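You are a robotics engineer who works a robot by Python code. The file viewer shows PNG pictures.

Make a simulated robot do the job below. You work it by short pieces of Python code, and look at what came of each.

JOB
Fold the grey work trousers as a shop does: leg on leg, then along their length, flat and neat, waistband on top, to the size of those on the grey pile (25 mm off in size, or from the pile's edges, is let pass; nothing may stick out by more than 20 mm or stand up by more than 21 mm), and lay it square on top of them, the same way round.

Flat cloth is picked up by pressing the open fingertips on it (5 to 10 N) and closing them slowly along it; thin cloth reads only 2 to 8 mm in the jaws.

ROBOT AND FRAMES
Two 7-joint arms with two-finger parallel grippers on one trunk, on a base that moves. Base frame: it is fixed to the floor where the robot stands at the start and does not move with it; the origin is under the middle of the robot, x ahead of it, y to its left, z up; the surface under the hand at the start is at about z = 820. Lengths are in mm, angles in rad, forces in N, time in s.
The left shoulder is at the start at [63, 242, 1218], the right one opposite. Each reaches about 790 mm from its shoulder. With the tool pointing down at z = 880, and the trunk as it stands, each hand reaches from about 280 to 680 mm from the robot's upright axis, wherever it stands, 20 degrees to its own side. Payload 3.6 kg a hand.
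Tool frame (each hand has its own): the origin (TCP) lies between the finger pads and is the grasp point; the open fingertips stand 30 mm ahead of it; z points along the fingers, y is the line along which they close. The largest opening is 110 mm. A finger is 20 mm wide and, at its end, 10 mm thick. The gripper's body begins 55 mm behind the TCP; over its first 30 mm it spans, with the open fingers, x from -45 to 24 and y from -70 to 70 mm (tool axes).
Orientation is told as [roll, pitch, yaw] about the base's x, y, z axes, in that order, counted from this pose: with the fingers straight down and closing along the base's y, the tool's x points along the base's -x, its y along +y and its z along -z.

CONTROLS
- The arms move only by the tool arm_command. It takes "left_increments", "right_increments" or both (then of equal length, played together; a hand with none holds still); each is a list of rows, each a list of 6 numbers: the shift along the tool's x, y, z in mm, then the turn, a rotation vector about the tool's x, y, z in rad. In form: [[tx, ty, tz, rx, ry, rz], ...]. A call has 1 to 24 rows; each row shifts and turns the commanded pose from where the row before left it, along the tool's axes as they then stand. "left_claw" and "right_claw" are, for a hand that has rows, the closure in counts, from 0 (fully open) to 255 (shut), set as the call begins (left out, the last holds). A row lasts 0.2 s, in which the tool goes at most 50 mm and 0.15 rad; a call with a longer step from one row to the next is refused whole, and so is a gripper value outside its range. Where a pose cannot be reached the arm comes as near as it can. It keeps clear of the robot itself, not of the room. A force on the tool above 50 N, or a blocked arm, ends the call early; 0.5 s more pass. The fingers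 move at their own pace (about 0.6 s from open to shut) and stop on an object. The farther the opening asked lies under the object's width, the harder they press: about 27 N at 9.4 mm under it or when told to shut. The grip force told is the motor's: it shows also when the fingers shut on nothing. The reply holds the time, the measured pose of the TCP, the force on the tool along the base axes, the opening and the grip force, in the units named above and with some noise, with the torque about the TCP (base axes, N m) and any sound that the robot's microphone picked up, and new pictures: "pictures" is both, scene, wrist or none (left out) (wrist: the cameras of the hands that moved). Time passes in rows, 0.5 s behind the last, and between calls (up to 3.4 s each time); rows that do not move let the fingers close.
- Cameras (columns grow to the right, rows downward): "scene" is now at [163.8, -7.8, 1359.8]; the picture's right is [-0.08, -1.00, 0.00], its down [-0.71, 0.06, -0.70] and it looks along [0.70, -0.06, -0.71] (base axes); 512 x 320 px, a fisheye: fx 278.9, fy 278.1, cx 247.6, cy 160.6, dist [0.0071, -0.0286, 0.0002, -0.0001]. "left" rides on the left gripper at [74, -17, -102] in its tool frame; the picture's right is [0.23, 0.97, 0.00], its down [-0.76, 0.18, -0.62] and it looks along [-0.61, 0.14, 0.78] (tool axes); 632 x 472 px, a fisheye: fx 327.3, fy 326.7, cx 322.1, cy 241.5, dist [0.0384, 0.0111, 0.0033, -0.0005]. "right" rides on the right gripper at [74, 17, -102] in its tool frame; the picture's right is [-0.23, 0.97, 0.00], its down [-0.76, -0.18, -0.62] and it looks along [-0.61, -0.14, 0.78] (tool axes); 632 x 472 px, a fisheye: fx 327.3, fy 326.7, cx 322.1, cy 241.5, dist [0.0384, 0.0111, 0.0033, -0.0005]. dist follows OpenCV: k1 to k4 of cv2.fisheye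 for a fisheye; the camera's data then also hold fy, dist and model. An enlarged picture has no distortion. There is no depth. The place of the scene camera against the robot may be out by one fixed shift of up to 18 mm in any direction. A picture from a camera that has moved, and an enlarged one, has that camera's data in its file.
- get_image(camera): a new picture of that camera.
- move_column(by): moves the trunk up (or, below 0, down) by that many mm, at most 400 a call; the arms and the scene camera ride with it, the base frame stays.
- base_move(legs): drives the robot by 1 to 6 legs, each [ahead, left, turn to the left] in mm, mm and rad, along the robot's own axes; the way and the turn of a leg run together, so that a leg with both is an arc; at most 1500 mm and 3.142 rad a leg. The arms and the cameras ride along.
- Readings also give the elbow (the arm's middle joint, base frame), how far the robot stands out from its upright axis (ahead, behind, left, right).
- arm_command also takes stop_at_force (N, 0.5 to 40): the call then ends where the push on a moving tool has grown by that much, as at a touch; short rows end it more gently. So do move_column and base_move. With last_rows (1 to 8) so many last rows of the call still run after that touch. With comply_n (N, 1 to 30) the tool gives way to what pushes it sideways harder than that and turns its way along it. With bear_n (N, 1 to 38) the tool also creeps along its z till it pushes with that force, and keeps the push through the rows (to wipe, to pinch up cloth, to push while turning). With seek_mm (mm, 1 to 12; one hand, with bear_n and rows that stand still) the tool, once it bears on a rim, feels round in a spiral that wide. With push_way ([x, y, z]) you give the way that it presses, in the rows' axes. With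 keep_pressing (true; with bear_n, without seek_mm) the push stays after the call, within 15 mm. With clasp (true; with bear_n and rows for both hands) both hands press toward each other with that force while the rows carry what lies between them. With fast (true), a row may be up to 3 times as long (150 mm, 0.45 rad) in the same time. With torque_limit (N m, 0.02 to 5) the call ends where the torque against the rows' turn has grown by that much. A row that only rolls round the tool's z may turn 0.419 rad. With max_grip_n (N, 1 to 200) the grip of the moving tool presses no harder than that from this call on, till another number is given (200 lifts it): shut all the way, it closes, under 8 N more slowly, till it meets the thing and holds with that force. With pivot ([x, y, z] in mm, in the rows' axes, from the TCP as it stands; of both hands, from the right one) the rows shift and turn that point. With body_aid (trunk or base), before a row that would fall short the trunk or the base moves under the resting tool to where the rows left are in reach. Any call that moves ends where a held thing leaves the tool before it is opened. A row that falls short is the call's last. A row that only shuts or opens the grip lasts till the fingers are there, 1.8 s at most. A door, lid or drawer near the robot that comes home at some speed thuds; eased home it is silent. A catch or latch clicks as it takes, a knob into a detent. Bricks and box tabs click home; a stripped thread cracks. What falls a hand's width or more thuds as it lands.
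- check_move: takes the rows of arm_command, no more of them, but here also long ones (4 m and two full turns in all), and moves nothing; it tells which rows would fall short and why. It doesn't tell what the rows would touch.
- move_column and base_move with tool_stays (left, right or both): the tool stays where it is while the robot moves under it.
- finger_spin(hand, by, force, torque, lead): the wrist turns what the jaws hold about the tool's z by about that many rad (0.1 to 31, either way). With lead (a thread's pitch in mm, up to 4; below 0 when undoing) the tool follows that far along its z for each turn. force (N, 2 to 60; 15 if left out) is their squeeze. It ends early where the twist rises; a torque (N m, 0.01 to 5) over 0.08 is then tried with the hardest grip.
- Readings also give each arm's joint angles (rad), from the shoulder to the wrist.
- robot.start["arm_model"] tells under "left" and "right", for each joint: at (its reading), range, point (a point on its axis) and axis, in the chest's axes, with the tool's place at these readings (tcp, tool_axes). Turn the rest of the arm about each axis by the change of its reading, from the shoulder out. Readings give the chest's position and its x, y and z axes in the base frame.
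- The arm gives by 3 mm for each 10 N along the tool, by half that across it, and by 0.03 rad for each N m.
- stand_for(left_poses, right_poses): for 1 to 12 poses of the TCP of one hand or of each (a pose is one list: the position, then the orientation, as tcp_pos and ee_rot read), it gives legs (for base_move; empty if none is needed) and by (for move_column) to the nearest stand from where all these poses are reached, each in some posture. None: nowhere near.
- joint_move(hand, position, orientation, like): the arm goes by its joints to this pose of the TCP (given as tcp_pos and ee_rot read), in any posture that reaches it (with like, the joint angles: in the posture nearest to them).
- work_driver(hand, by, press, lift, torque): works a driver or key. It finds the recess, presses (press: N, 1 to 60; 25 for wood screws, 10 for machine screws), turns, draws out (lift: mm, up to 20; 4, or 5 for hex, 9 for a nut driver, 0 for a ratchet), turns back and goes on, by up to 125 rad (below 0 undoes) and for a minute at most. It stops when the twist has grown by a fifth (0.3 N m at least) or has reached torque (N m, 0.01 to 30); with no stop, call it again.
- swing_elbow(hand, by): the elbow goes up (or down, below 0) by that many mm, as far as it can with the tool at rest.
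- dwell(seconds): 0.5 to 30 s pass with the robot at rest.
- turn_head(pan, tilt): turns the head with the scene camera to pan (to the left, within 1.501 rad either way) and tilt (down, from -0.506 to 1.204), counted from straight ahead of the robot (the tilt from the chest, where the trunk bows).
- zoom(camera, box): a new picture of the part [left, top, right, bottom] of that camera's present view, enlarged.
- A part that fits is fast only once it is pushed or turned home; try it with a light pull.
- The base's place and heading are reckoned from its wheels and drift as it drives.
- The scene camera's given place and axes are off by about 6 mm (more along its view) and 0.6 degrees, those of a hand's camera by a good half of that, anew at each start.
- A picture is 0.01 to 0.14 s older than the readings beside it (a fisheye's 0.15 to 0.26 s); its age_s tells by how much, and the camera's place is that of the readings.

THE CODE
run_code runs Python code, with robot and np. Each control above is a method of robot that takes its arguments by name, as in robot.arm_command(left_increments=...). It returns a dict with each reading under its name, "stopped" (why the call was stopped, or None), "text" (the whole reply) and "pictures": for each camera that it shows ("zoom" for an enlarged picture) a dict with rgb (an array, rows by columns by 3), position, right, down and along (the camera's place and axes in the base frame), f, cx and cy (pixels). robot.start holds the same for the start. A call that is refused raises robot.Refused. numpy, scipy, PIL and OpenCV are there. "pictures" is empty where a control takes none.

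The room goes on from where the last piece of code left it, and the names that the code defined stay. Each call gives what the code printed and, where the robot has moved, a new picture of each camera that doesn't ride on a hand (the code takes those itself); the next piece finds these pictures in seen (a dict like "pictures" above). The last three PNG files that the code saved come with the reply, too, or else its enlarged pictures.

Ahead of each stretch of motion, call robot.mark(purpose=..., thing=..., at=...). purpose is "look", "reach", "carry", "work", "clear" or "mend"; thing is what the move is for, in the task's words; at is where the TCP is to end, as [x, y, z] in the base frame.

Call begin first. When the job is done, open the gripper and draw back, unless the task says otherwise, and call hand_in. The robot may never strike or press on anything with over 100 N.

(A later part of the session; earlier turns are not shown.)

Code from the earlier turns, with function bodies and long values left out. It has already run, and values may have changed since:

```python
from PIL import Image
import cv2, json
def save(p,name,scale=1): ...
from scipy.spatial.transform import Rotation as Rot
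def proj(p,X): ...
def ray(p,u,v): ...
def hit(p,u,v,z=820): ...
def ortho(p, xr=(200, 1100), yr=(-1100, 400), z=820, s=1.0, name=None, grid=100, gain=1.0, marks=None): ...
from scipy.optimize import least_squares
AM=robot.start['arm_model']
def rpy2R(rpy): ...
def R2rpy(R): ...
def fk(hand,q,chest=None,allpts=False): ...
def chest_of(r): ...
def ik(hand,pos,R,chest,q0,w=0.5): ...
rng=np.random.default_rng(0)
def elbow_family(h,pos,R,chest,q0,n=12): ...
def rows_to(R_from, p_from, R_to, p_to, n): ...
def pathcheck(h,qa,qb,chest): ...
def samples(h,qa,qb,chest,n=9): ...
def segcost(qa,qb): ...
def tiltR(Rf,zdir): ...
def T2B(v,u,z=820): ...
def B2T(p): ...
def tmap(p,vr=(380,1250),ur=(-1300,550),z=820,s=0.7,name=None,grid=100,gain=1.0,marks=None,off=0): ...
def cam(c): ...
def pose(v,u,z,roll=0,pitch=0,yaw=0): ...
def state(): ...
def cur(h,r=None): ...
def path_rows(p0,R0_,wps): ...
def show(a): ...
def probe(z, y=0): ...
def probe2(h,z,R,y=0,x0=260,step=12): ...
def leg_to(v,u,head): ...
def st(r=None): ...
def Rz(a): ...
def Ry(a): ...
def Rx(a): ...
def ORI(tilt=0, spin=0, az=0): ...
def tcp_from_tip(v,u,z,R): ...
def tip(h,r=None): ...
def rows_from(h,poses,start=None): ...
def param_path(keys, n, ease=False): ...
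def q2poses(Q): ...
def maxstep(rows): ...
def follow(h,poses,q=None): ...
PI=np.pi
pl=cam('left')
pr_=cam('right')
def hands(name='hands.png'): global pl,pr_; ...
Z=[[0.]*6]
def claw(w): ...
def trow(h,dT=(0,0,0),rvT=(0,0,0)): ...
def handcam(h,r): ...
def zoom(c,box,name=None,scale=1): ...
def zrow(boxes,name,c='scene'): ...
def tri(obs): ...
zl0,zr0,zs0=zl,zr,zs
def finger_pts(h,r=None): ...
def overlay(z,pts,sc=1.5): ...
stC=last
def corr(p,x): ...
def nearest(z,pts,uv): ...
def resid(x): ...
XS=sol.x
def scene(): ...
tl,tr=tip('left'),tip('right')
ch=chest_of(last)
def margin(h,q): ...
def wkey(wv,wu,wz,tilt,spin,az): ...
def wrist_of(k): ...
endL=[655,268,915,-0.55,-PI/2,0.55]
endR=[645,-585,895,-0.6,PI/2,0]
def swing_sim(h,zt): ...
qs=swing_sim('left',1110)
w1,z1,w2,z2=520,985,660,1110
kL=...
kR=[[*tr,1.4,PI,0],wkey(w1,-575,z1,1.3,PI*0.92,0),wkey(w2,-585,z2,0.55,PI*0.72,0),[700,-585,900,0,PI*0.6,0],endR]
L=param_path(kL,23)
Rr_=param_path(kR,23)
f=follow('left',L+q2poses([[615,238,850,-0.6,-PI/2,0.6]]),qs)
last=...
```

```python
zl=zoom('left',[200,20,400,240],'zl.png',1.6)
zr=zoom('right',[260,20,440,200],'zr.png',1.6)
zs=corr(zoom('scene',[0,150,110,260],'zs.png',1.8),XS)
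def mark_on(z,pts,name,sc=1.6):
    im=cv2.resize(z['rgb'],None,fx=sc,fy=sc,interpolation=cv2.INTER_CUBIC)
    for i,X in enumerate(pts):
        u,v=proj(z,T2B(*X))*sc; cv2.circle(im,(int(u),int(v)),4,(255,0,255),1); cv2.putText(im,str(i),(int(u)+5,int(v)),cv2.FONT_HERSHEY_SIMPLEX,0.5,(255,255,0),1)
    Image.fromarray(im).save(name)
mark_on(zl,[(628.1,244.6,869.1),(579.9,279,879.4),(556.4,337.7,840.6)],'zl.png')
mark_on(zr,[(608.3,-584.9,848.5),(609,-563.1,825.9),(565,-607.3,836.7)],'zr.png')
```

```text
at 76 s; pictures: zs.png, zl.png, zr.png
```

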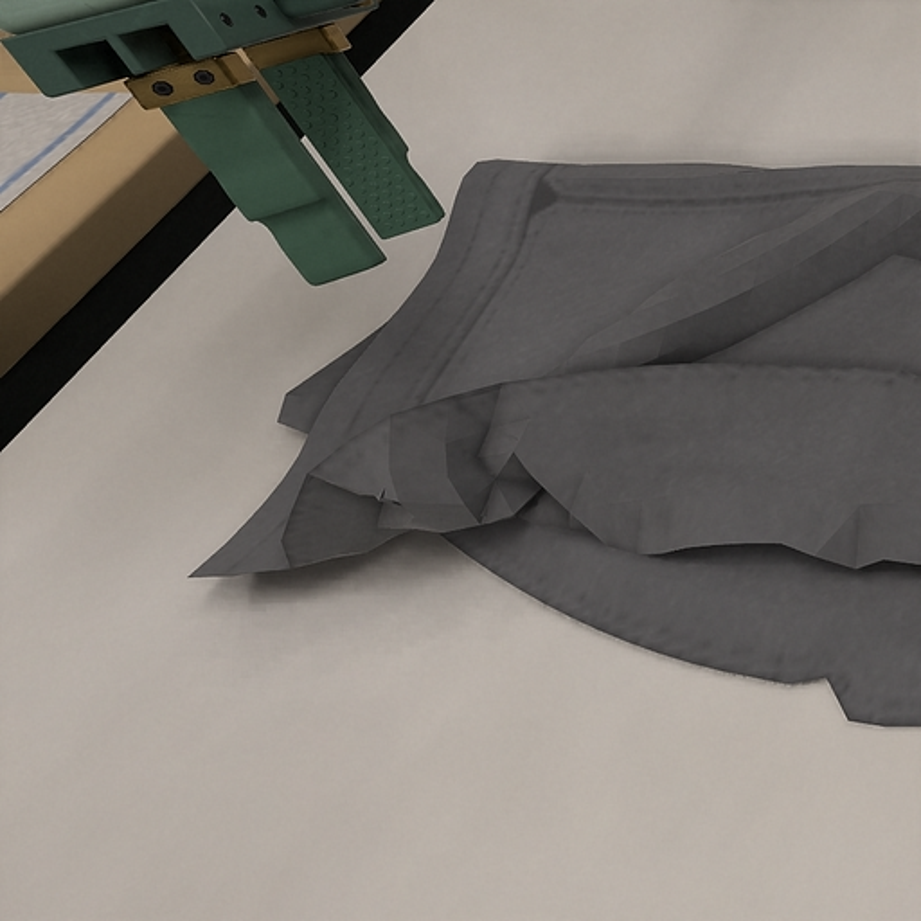

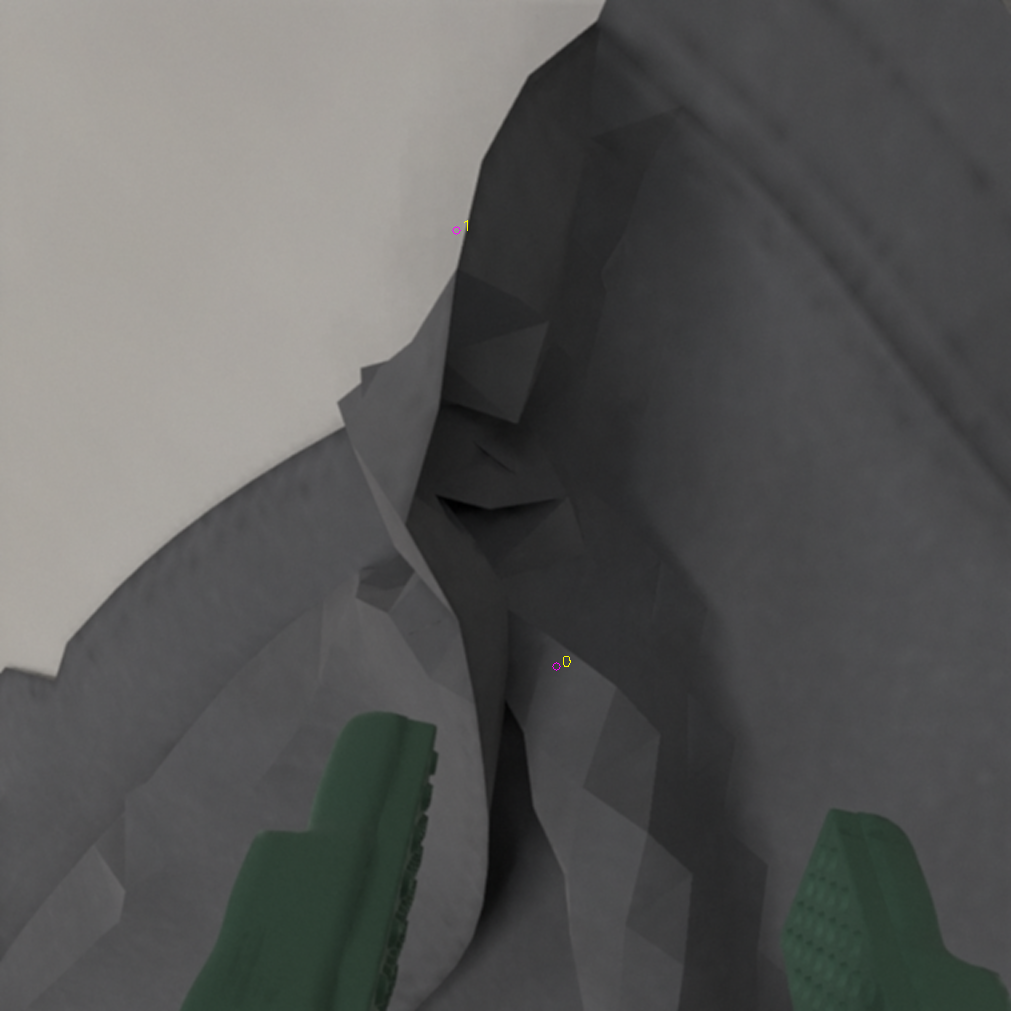

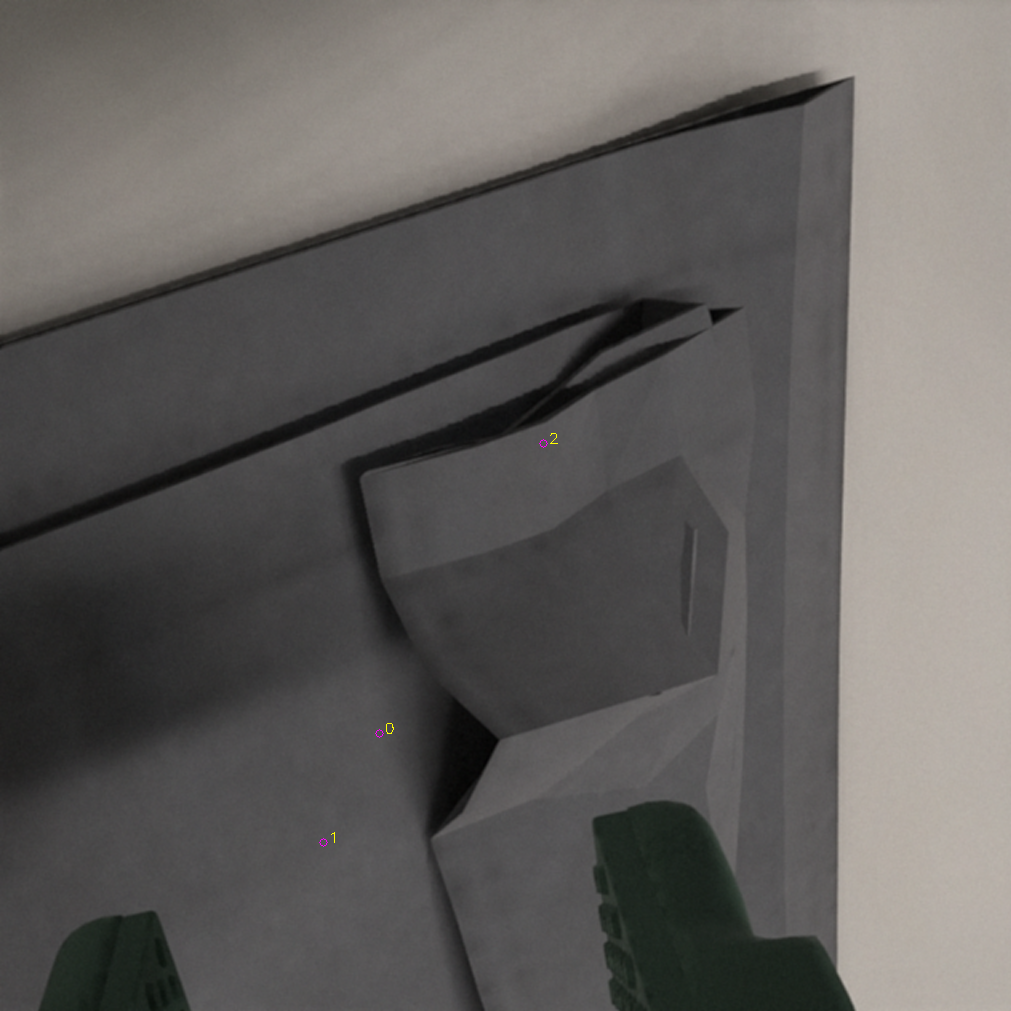

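```python
zs2=corr(zoom('scene',[420,195,480,262],'zs2.png',1.8),XS)
ps=scene(); tmap(ps,vr=(380,950),ur=(-850,550),z=828,s=1.0,name='m_scene.png')
for px in [(853,78),(499,739),(432,838),(362,476),(742,308)]: print(px,[B2T(hit(zr,px[0]/1.6,px[1]/1.6,z)).round(1) for z in (824,832,850)])
for px in [(57,676),(483,160),(458,268),(441,403),(406,524),(458,617),(472,700),(489,815)]: print(px,[B2T(hit(zl,px[0]/1.6,px[1]/1.6,z)).round(1) for z in (824,860,875)])
for px in [(310,475),(388,417),(448,397),(500,383),(560,374),(640,365)]: print('s',px,[B2T(hit(zs,px[0]/1.8,px[1]/1.8,z)).round(1) for z in (850,865,880)])
```

```text
(853, 78) [array([ 487. , -634.5,  824. ]), array([ 496.2, -635.5,  832. ]), array([ 516.9, -637.7,  850. ])]
(499, 739) [array([ 572. , -564.1,  824. ]), array([ 577.6, -568. ,  832. ]), array([ 590.3, -576.9,  850. ])]
(432, 838) [array([ 588.4, -553.9,  824. ]), array([ 593.4, -558.3,  832. ]), array([ 604.5, -568.1,  850. ])]
(362, 476) [array([ 587.4, -609.4,  824. ]), array([ 592.4, -611.5,  832. ]), array([ 603.6, -616.1,  850. ])]
(742, 308) [array([ 512.7, -610.4,  824. ]), array([ 520.8, -612.4,  832. ]), array([ 539.1, -616.9,  850. ])]
(57, 676) [array([526.6,  80.4, 824. ]), array([549.9, 127.6, 860. ]), array([559.6, 147.3, 875. ])]
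(483, 160) [array([547.2, 262.5, 824. ]), array([567. , 278.9, 860. ]), array([575.3, 285.7, 875. ])]
(458, 268) [array([554.3, 246.8, 824. ]), array([573. , 265.9, 860. ]), array([580.7, 273.8, 875. ])]
(441, 403) [array([566.7, 227.5, 824. ]), array([583.2, 249.8, 860. ]), array([590.1, 259.1, 875. ])]
(406, 524) [array([575.9, 204. , 824. ]), array([590.9, 230.2, 860. ]), array([597.1, 241.2, 875. ])]
(458, 617) [array([596.7, 200.9, 824. ]), array([608.2, 227.7, 860. ]), array([612.9, 238.9, 875. ])]
(472, 700) [array([610.9, 191. , 824. ]), array([619.9, 219.5, 860. ]), array([623.7, 231.3, 875. ])]
(489, 815) [array([631.6, 175.7, 824. ]), array([637.1, 206.8, 860. ]), array([639.4, 219.7, 875. ])]
s (310, 475) [array([594.7, 309.6, 850. ]), array([587.4, 292.4, 865. ]), array([580. , 275.3, 880. ])]
s (388, 417) [array([620.8, 296. , 850. ]), array([612.4, 279.3, 865. ]), array([604.1, 262.6, 880. ])]
s (448, 397) [array([630.3, 277.3, 850. ]), array([621.6, 261.3, 865. ]), array([612.9, 245.3, 880. ])]
s (500, 383) [array([637.1, 259.8, 850. ]), array([628.2, 244.4, 865. ]), array([619.3, 229. , 880. ])]
s (560, 374) [array([641.6, 237.1, 850. ]), array([632.6, 222.6, 865. ]), array([623.5, 208. , 880. ])]
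s (640, 365) [array([646.3, 205.6, 850. ]), array([637. , 192.2, 865. ]), array([627.8, 178.8, 880. ])]
at 76 s; pictures: zs2.png, m_scene.png
```

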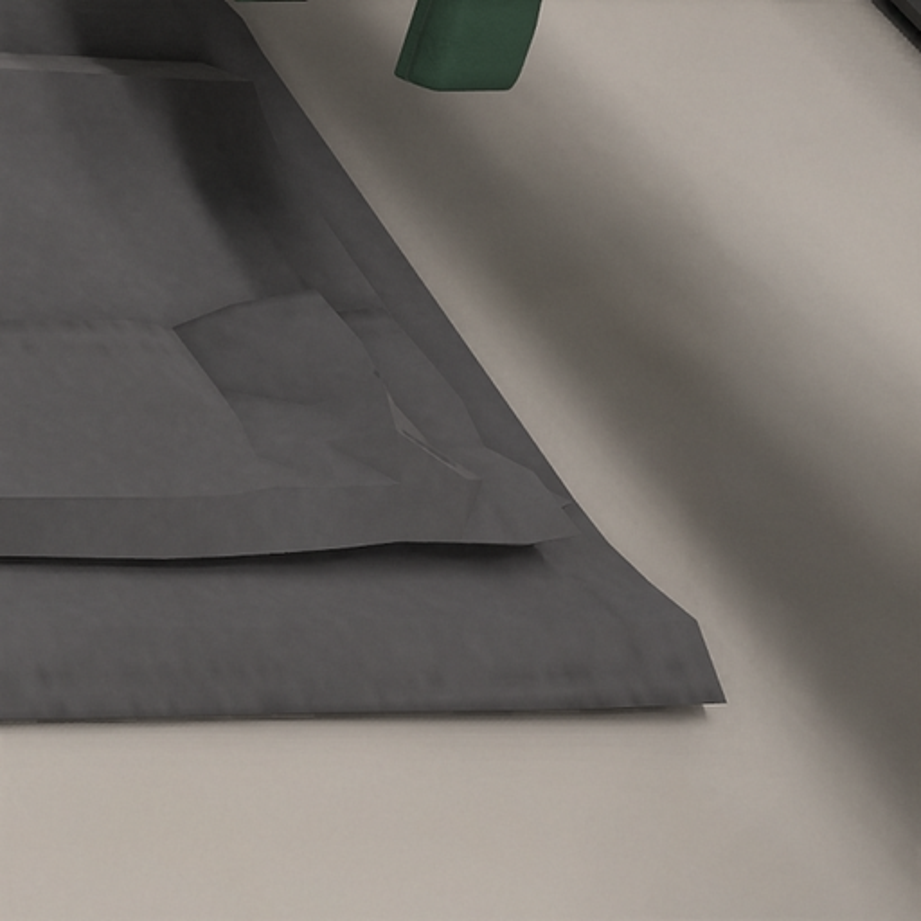

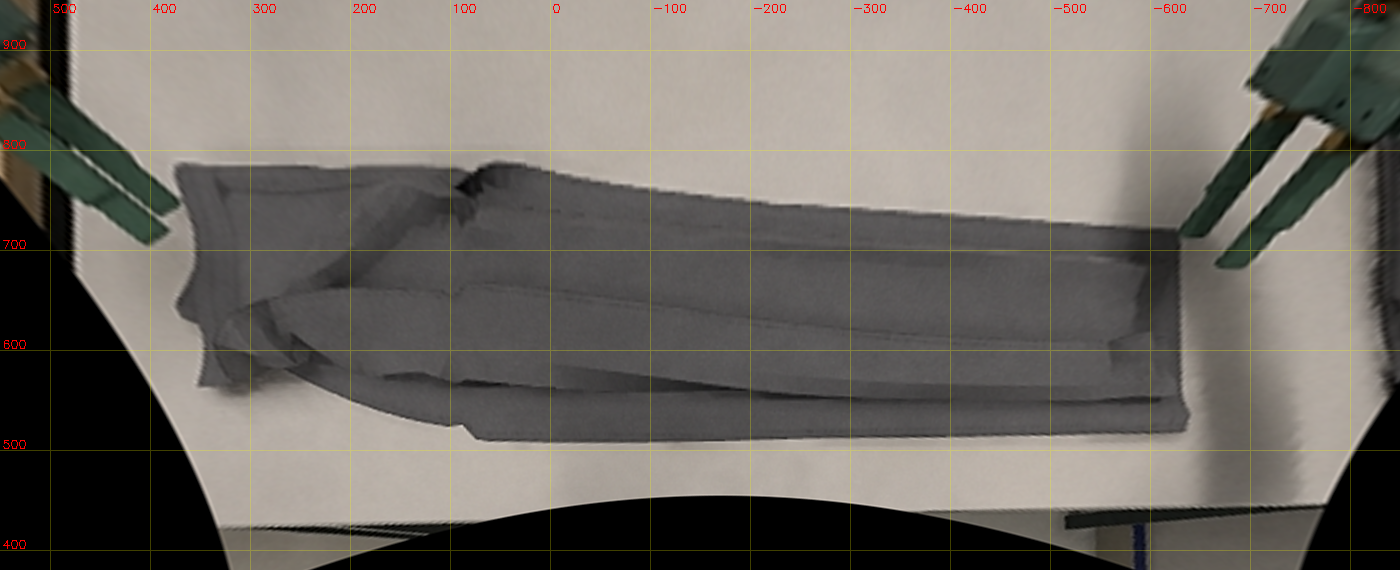

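```python
zc2=corr(zoom('scene',[425,140,490,205]),XS); zc1=corr(zoom('scene',[0,130,60,190]),XS)
Image.fromarray(np.hstack([overlay(zc1,finger_pts('left')),overlay(zc2,finger_pts('right'))])).save('c1.png')
zr2=zoom('right',[100,0,480,280])
Image.fromarray(overlay(zr2,finger_pts('right'))).save('c3.png')
for px in [(127,120),(417,29),(199,124),(326,88)]: print(px,[B2T(hit(pr_,*px,z)).round(1) for z in (824,832)])
print({k:v for k,v in zr.items() if k!='rgb'}); print({k:v for k,v in pr_.items() if k!='rgb'})
print(proj(zr,hit(pr_,417,29,824))*1.6)
for px in [(726,702),(174,328),(318,291),(388,316)]: print('s',px,[B2T(hit(zs2,px[0]/1.8,px[1]/1.8,z)).round(1) for z in (824,832,850)])
print(tri([(zr,853/1.6,78/1.6),(zs2,726/1.8,702/1.8)]),tri([(zr,432/1.6,838/1.6),(zs2,174/1.8,328/1.8)]),tri([(zr,499/1.6,739/1.6),(zs2,318/1.8,291/1.8)]))
```

```text
(127, 120) [array([ 708.9, -640.2,  824. ]), array([ 708.8, -641. ,  832. ])]
(417, 29) [array([ 488.3, -634.4,  824. ]), array([ 497.5, -635.4,  832. ])]
(199, 124) [array([ 673.5, -620.4,  824. ]), array([ 674.9, -622. ,  832. ])]
(326, 88) [array([ 586. , -610.7,  824. ]), array([ 591.1, -612.7,  832. ])]
{'position': array([ 505.7, -822.1, 1014. ]), 'right': array([-0.7146,  0.432 ,  0.5502]), 'down': array([0.6834, 0.5992, 0.4171]), 'along': array([-0.1495,  0.6741, -0.7233]), 'f': 912.6, 'cx': 218.2, 'cy': 748.4, 'age_s': 0.225}
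{'position': array([ 505.7, -822.1, 1014. ]), 'right': array([-0.7146,  0.432 ,  0.5502]), 'down': array([0.6834, 0.5992, 0.4171]), 'along': array([-0.1495,  0.6741, -0.7233]), 'f': 327.3, 'cx': 322.1, 'cy': 241.5, 'fy': 326.7, 'dist': array([ 0.0384,  0.0111,  0.0033, -0.0005]), 'model': 'fisheye', 'age_s': 0.225}
[847.07334819  80.71724631]
s (726, 702) [array([ 517.9, -639.4,  824. ]), array([ 515.6, -630.8,  832. ]), array([ 510.4, -611.5,  850. ])]
s (174, 328) [array([ 608.7, -562.5,  824. ]), array([ 604.8, -555.3,  832. ]), array([ 595.9, -539.1,  850. ])]
s (318, 291) [array([ 619.3, -606.3,  824. ]), array([ 615.2, -598.3,  832. ]), array([ 605.8, -580.3,  850. ])]
s (388, 316) [array([ 612.3, -620.4,  824. ]), array([ 608.3, -612.2,  832. ]), array([ 599.2, -593.7,  850. ])]
(array([ 511.2, -632.3,  838.3]), array([6.7, 6.7])) (array([ 599.7, -556.9,  834.6]), array([5.4, 5.4])) (array([ 599.4, -577.8,  856.6]), array([4.8, 4.8]))
at 76 s; pictures: c1.png, c3.png
```

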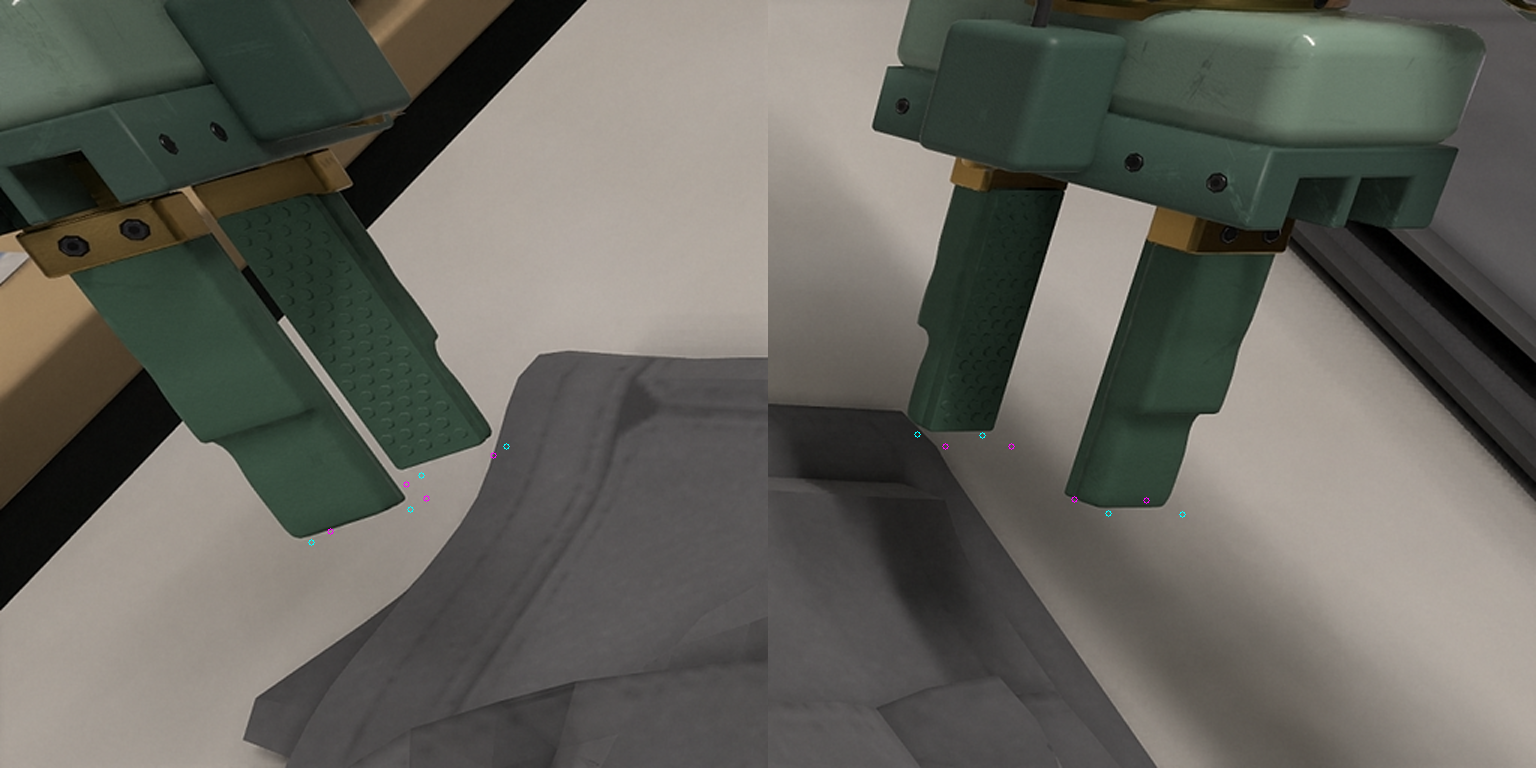

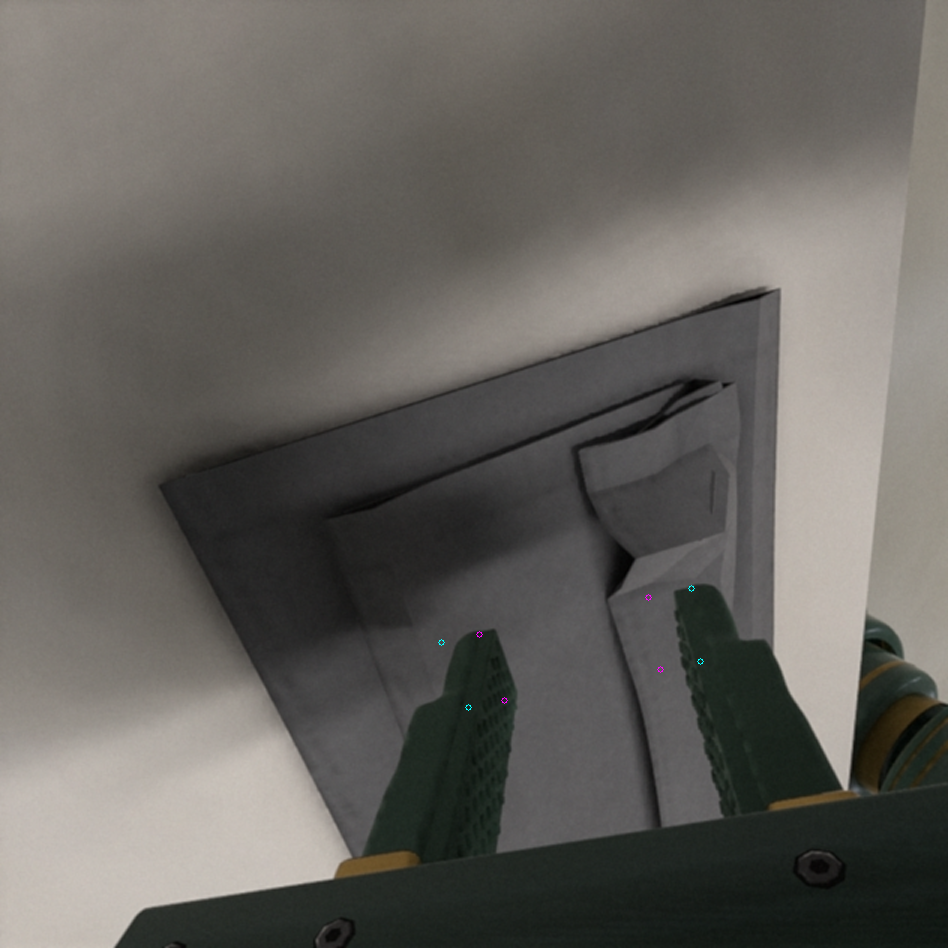

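```python
def corrh(p,x):
    d=dict(p); C=np.stack([p['right'],p['down'],p['along']],1)
    d['position']=p['position']+C@x[:3]; C2=C@Rot.from_rotvec(x[3:6]).as_matrix()
    d['right'],d['down'],d['along']=C2.T; return d
def fp2(h,r,extra=0.7):
    r=dict(r); r[h+'_width']+=2*extra; return finger_pts(h,r)
def nearest2(z,h,r,uv,sc):
    pts=finger_pts(h,r); k=min(pts,key=lambda k:np.linalg.norm(proj(z,pts[k])*sc-uv)); return fp2(h,r)[k]
XH={}
for h,data in [('right',[(zr2,last,1.5,(479,634),(495,629)),(zr2,last,1.5,(504,700),(516,695)),(zr2,last,1.5,(648,597),(675,592)),
                         (zr0,stC,1.2,(192,417),(210,402)),(zr0,stC,1.2,(239,540),(251,525)),(zr0,stC,1.2,(570,337),(608,318))]),
               ('left',[(zl0,stC,1.2,(293,392),(297,398)),(zl0,stC,1.2,(549,446),(562,456)),(zl0,stC,1.2,(517,529),(529,535))])]:
    O=[(z,np.array(ob)/sc,nearest2(z,h,r_,np.array(pred),sc)) for z,r_,sc,pred,ob in data]
    def res(x):
        out=[]
        for z,uv,X in O:
            c=corrh(z,x); d=ray(c,*uv); e=X-c['position']; out+=list((e-d*(e@d))/0.4)
        return np.r_[out,x[:3]/3.5,x[3:]/0.006]
    s_=least_squares(res,np.zeros(6),x_scale=[3,3,3,.006,.006,.006]); XH[h]=s_.x; print(h,s_.x.round(4),(np.linalg.norm(s_.fun[:-6].reshape(-1,3),axis=1)*0.4).round(2))
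def zoomc(c,box,name=None,scale=1):
    z=zoom(c,box,name,scale); return corr(z,XS) if c=='scene' else corrh(z,XH[c])
def hands(name='hands.png'):
    global pl,pr_
    pl=corrh(cam('left'),XH['left']); pr_=corrh(cam('right'),XH['right']); Image.fromarray(np.hstack([pl['rgb'],pr_['rgb']])).save(name)
zrC=corrh(zr,XH['right']); zlC=corrh(zl,XH['left'])
print(tri([(zrC,853/1.6,78/1.6),(zs2,726/1.8,702/1.8)]),tri([(zrC,432/1.6,838/1.6),(zs2,174/1.8,328/1.8)]),tri([(zrC,499/1.6,739/1.6),(zs2,318/1.8,291/1.8)]),tri([(zrC,362/1.6,476/1.6),(zs2,388/1.8,316/1.8)]),sep='\n')
for a,b in [((483,160),(310,475)),((441,403),(388,417)),((406,524),(448,397)),((458,617),(500,383)),((472,700),(560,374)),((57,676),(828,678))]:
    print(a,b,tri([(zlC,a[0]/1.6,a[1]/1.6),(zs,b[0]/1.8,b[1]/1.8)]))
```

```text
right [-4.0145e+00  9.3570e-01  2.9771e+00 -2.2000e-03  1.9000e-03 -6.2000e-03] [1.   0.32 1.17 0.51 1.25 0.68]
left [-1.4604e+00 -1.4760e+00  9.9340e-01 -2.0000e-04 -7.0000e-04 -6.0000e-04] [0.13 0.38 0.31]
(array([ 513.1, -632.4,  835.3]), array([4.2, 4.2]))
(array([ 602. , -557.1,  832.8]), array([3.4, 3.4]))
(array([ 601.7, -577.9,  854.7]), array([2.7, 2.7]))
(array([ 603.9, -610. ,  837. ]), array([3.2, 3.2]))
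(483, 160) (310, 475) (array([578.5, 283.3, 876.2]), array([4.7, 4.7]))
(441, 403) (388, 417) (array([597.4, 261.4, 884. ]), array([5.5, 5.5]))
(406, 524) (448, 397) (array([604.9, 244.1, 884.2]), array([6.5, 6.5]))
(458, 617) (500, 383) (array([616.4, 235.7, 875.7]), array([5.9, 5.9]))
(472, 700) (560, 374) (array([625.1, 221.8, 867.8]), array([6., 6.]))
(57, 676) (828, 678) (array([525.8,  85.4, 827.8]), array([1.6, 1.6]))
at 76 s; pictures: none, as the robot has not moved
```

```python
for px,z in [((499,739),854),((432,838),833),((362,476),836)]: print(B2T(hit(zrC,px[0]/1.6,px[1]/1.6,z)).round(1))
for px,z in [((441,403),880),((406,524),881),((458,617),876),((472,700),868)]: print(B2T(hit(zlC,px[0]/1.6,px[1]/1.6,z)).round(1))
oL=[-0.62,-PI/2,0.72]; oR=[-0.65,PI/2,0]
zt=B2T(ORI(*oL)[:,2]); gL=np.array([608,241,879.])+20*zt; print(gL)
L=param_path([[*tip('left'),-0.55,-PI/2,0.55],[*(gL-30*zt),*oL]],5)
Rr_=param_path([[*tip('right'),-0.6,PI/2,0],[600,-579,862,*oR]],5)
L2=L+q2poses([[*gL,*oL]]); R2=Rr_+q2poses([[573,-579,845,*oR]])
# the lift that follows
for kl,kr in [([640,240,900,-0.4,-PI/2,0.5],[630,-579,900,-0.45,PI/2,0]),([700,245,970,-0.1,-PI/2,0.2],[700,-579,980,-0.2,PI/2,0]),([760,250,1020,0.1,-PI/2,0],[760,-579,1035,0,PI/2,0])]:
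    L2+=q2poses([kl]); R2+=q2poses([kr])
t=robot.check_move(left_increments=rows_from('left',L2),right_increments=rows_from('right',R2))['text']; print(t)
if t.startswith('every'):
    robot.mark(purpose="mend",thing="folded-back edge of the upper trouser leg",at=L[-1][0].tolist())
    last=robot.arm_command(left_increments=rows_from('left',L),right_increments=rows_from('right',Rr_)); st(); hands()
    zl=zoomc('left',[220,70,420,270],'zl.png',1.4); zr=zoomc('right',[230,70,430,270],'zr.png',1.4)
```

```text
[ 598.8 -579.   854. ]
[ 599.2 -558.9  833. ]
[ 600.5 -611.6  836. ]
[590.6 261.4 880. ]
[597.8 244.8 881. ]
[611.4 238.9 876. ]
[620.  225.1 868. ]
[599.26348875 233.33748643 862.72243087]
every row is in reach
t 77.6 stopped None base [ 186. -163.] -0.001 chest z 1140.9
  left [624.7 255.4 911.7] F [0.2, 0.4, 0.0] T [-0.04, 0.0, 0.03] w 45.9 g 0.1 q [-0.806, 2.306, 0.236, 1.339, -0.972, 1.703, 1.58] el [ 471.  302. 1230.]
  right [ 617.9 -578.9  884.9] F [0.4, -0.7, -0.3] T [0.06, 0.08, -0.03] w 41.9 g 0.0 q [1.684, 1.007, -1.78, 1.391, 2.749, -2.426, -0.251] el [ 464. -656. 1116.]
at 78 s; pictures: scene, hands.png, zl.png, zr.png
```

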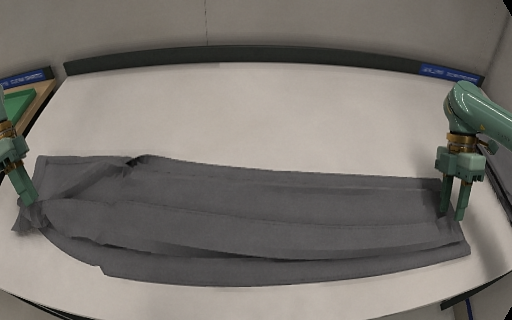

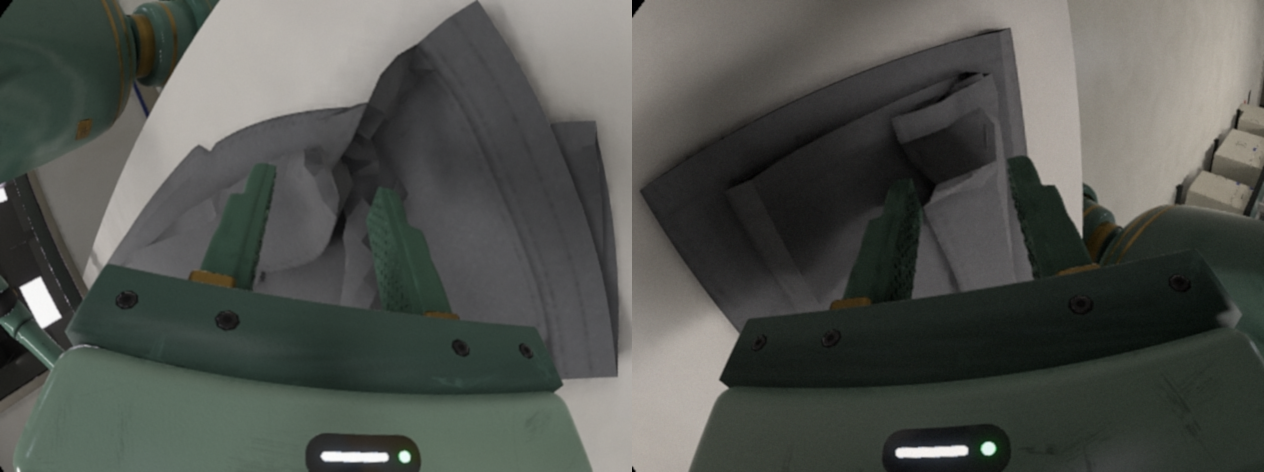

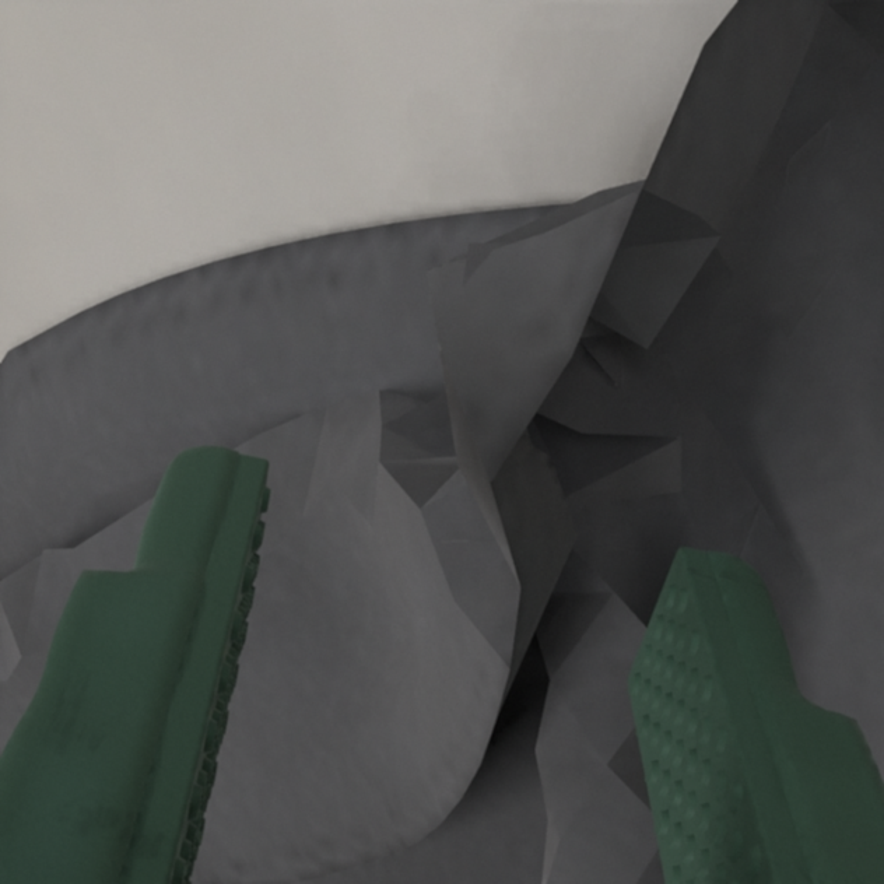

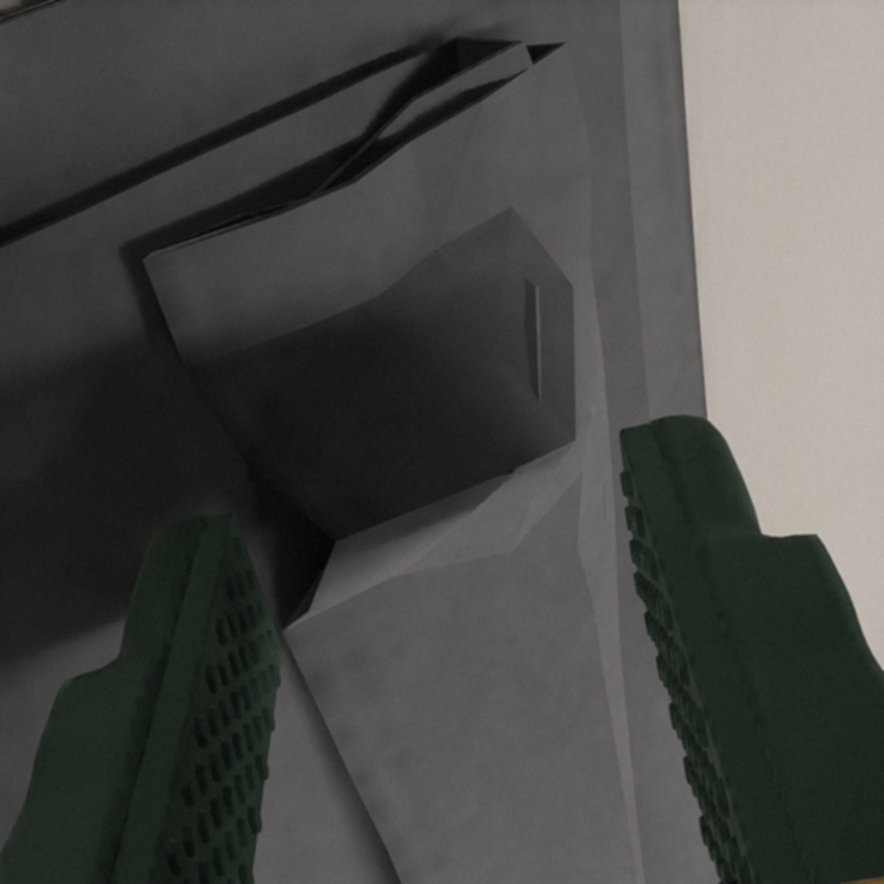

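```python
for nm,a,b in [('apex',(499,739),(333,540)),('lfoot',(432,838),(285,629)),('corner',(362,476),(146,260)),('loop',(717,674),(574,439)),('loopend',(742,308),(564,43)),('mid',(385,580),(183,368))]:
    print(nm,tri([(zrC,a[0]/1.6,a[1]/1.6),(zr,b[0]/1.4,b[1]/1.4)]))
for nm,a,b in [('e0',(458,268),(643,182)),('e1',(441,403),(572,358)),('e2',(406,524),(491,484)),('e3',(458,617),(520,585)),('e4',(472,700),(510,672)),('cr',(438,495),(533,416)),('cr2',(517,421),(648,348)),('rid',(615,685),(612,592)),('x',(358,571),(380,391))]:
    print(nm,tri([(zlC,a[0]/1.6,a[1]/1.6),(zl,b[0]/1.4,b[1]/1.4)]))
```

```text
apex (array([ 622.6, -597.2,  885.1]), array([2.7, 2.7]))
lfoot (array([ 620.8, -579.4,  865.1]), array([2.6, 2.6]))
corner (array([ 632.5, -625.9,  887.1]), array([1.1, 1.1]))
loop (array([ 600.2, -597.5,  892.9]), array([3.9, 3.9]))
loopend (array([ 649.1, -643.3,  951. ]), array([1.6, 1.6]))
mid (array([ 631.2, -616.5,  884.8]), array([1.8, 1.8]))
e0 (array([587. , 282.9, 890.2]), array([1.7, 1.7]))
e1 (array([597.2, 271.3, 893.8]), array([1.2, 1.2]))
e2 (array([603.9, 256.5, 894.6]), array([1.4, 1.4]))
e3 (array([615. , 248. , 886.3]), array([1.2, 1.2]))
e4 (array([624.1, 238.6, 883.3]), array([1.1, 1.1]))
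cr (array([598.9, 254.3, 880.1]), array([1.9, 1.9]))
cr2 (array([598.4, 267.8, 873.8]), array([1.5, 1.5]))
rid (array([626.1, 217. , 819.8]), array([1.7, 1.7]))
x (array([580.1, 202.7, 840.7]), array([2.7, 2.7]))
at 78 s; pictures: none, as the robot has not moved
```

```python
for px,z in [((333,540),854),((285,629),833),((146,260),836),((183,368),836)]: print(B2T(hit(zr,px[0]/1.4,px[1]/1.4,z)).round(1))
for px,z in [((572,358),880),((491,484),881),((520,585),876),((510,672),868)]: print(B2T(hit(zl,px[0]/1.4,px[1]/1.4,z)).round(1))
def fingers_at(key,w):
    p,R=q2poses([key])[0]
    return [B2T(p+R@np.array([10*sx,sy*w/2,30])) for sy in (1,-1) for sx in (1,-1)]
mark_on(zr,fingers_at([574,-580,847,*oR],42),'zr.png',1.4); mark_on(zl,fingers_at([*gL,*oL],46),'zl.png',1.4)
print(np.round(fingers_at([574,-580,847,*oR],42)))
zs2=zoomc('scene',[420,185,480,252],'zs2.png',1.6)
```

```text
[ 608.5 -582.4  854. ]
[ 608.7 -562.1  833. ]
[ 611.7 -613.1  836. ]
[ 611.7 -600.8  836. ]
[595.8 264.2 880. ]
[603.3 248.  881. ]
[615.5 241.5 876. ]
[626.1 227.3 868. ]
[[ 557. -590.  860.]
 [ 557. -570.  860.]
 [ 591. -590.  834.]
 [ 591. -570.  834.]]
at 78 s; pictures: zr.png, zl.png, zs2.png
```

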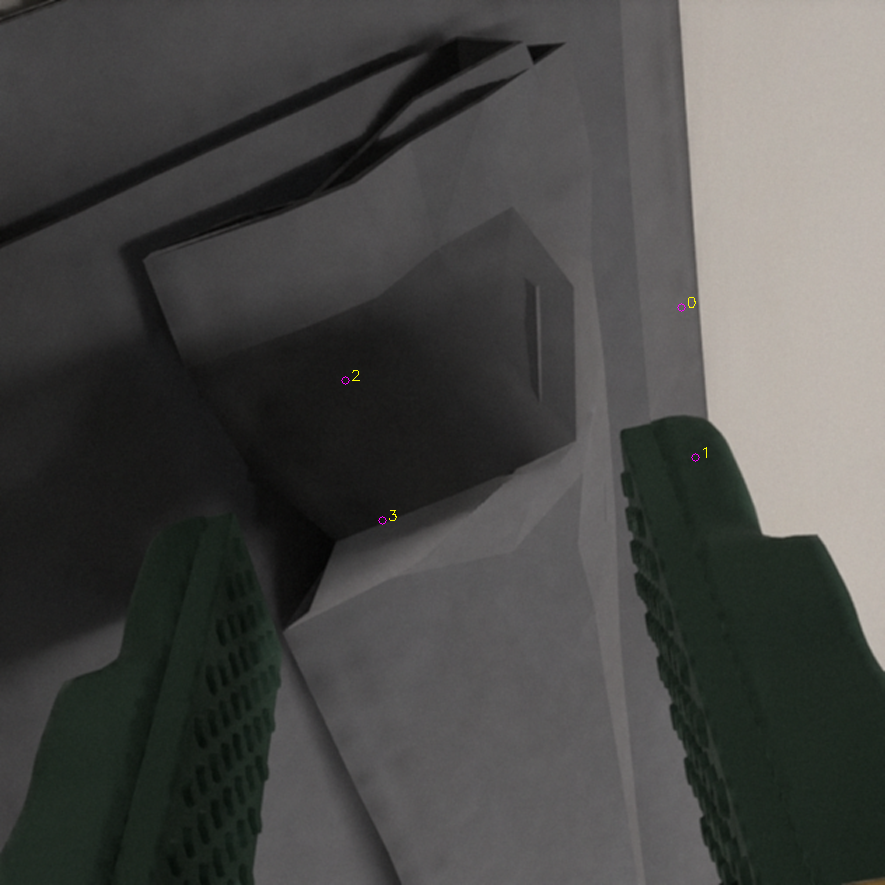

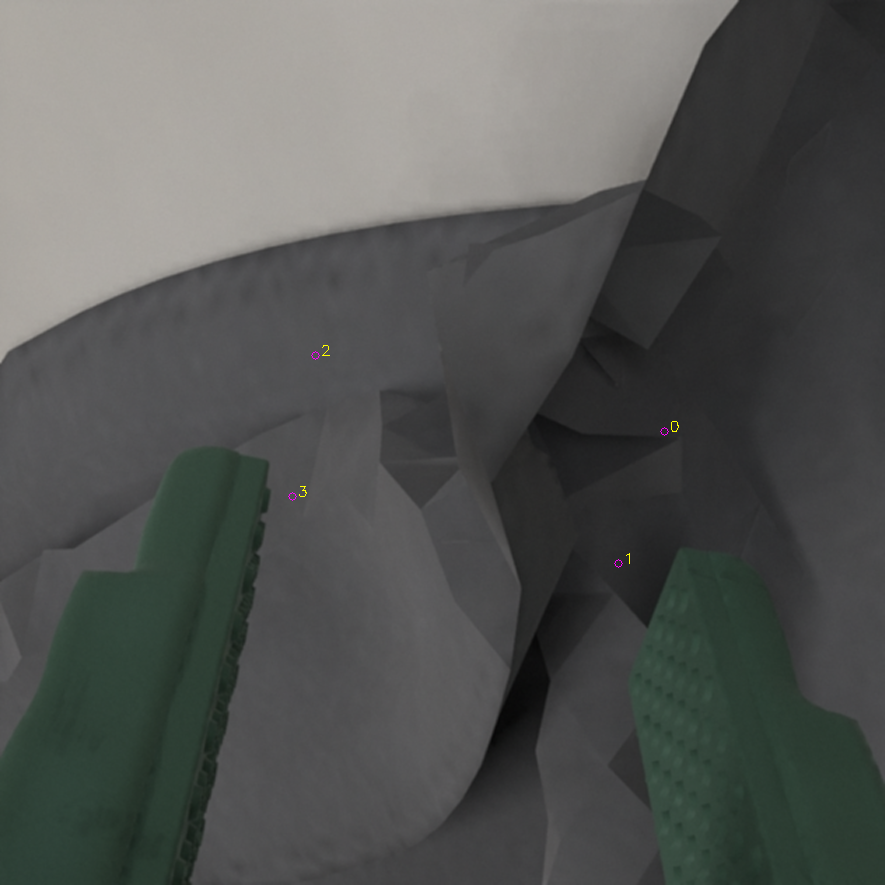

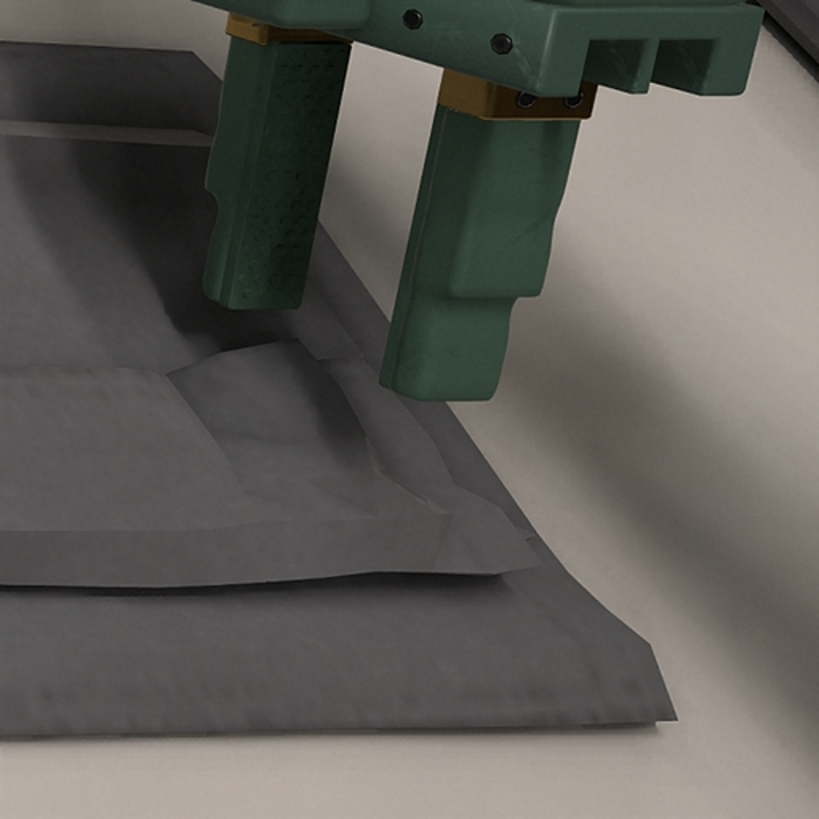

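```python
gL=np.array([612,244,878.])+21*zt
L=param_path([[*tip('left'),*oL],[*gL,*oL]],5)
Rr_=param_path([[*tip('right'),*oR],[598,-583,848,*oR],[582,-583,846,*oR]],5)
robot.mark(purpose="mend",thing="folded-back edge of the upper trouser leg",at=L[-1][0].tolist())
last=robot.arm_command(left_increments=rows_from('left',L)+Z*2,right_increments=rows_from('right',Rr_)+Z*2); st(); hands()
print(last['left_mean force'],last['right_mean force'])
zl=zoomc('left',[220,70,420,270],'zl.png',1.4); zr=zoomc('right',[230,70,430,270],'zr.png',1.4)
zs2=zoomc('scene',[420,185,480,252],'zs2.png',1.6)
```

```text
t 79.1 stopped None base [ 186. -163.] -0.001 chest z 1140.9
  left [616.3 247.6 884.8] F [0.3, 0.3, 0.1] T [-0.04, 0.02, 0.02] w 45.9 g 0.0 q [-0.852, 2.293, 0.248, 1.384, -0.946, 1.599, 1.644] el [ 472.  304. 1220.]
  right [ 599.9 -581.9  869.8] F [0.3, -0.8, -0.3] T [0.07, 0.07, -0.03] w 41.9 g 0.2 q [1.635, 1.058, -1.758, 1.459, 2.684, -2.367, -0.269] el [ 450. -666. 1109.]
[0.54, 0.48, -0.09] [0.1, -0.53, -0.3]
at 79 s; pictures: scene, zl.png, zr.png, zs2.png
```

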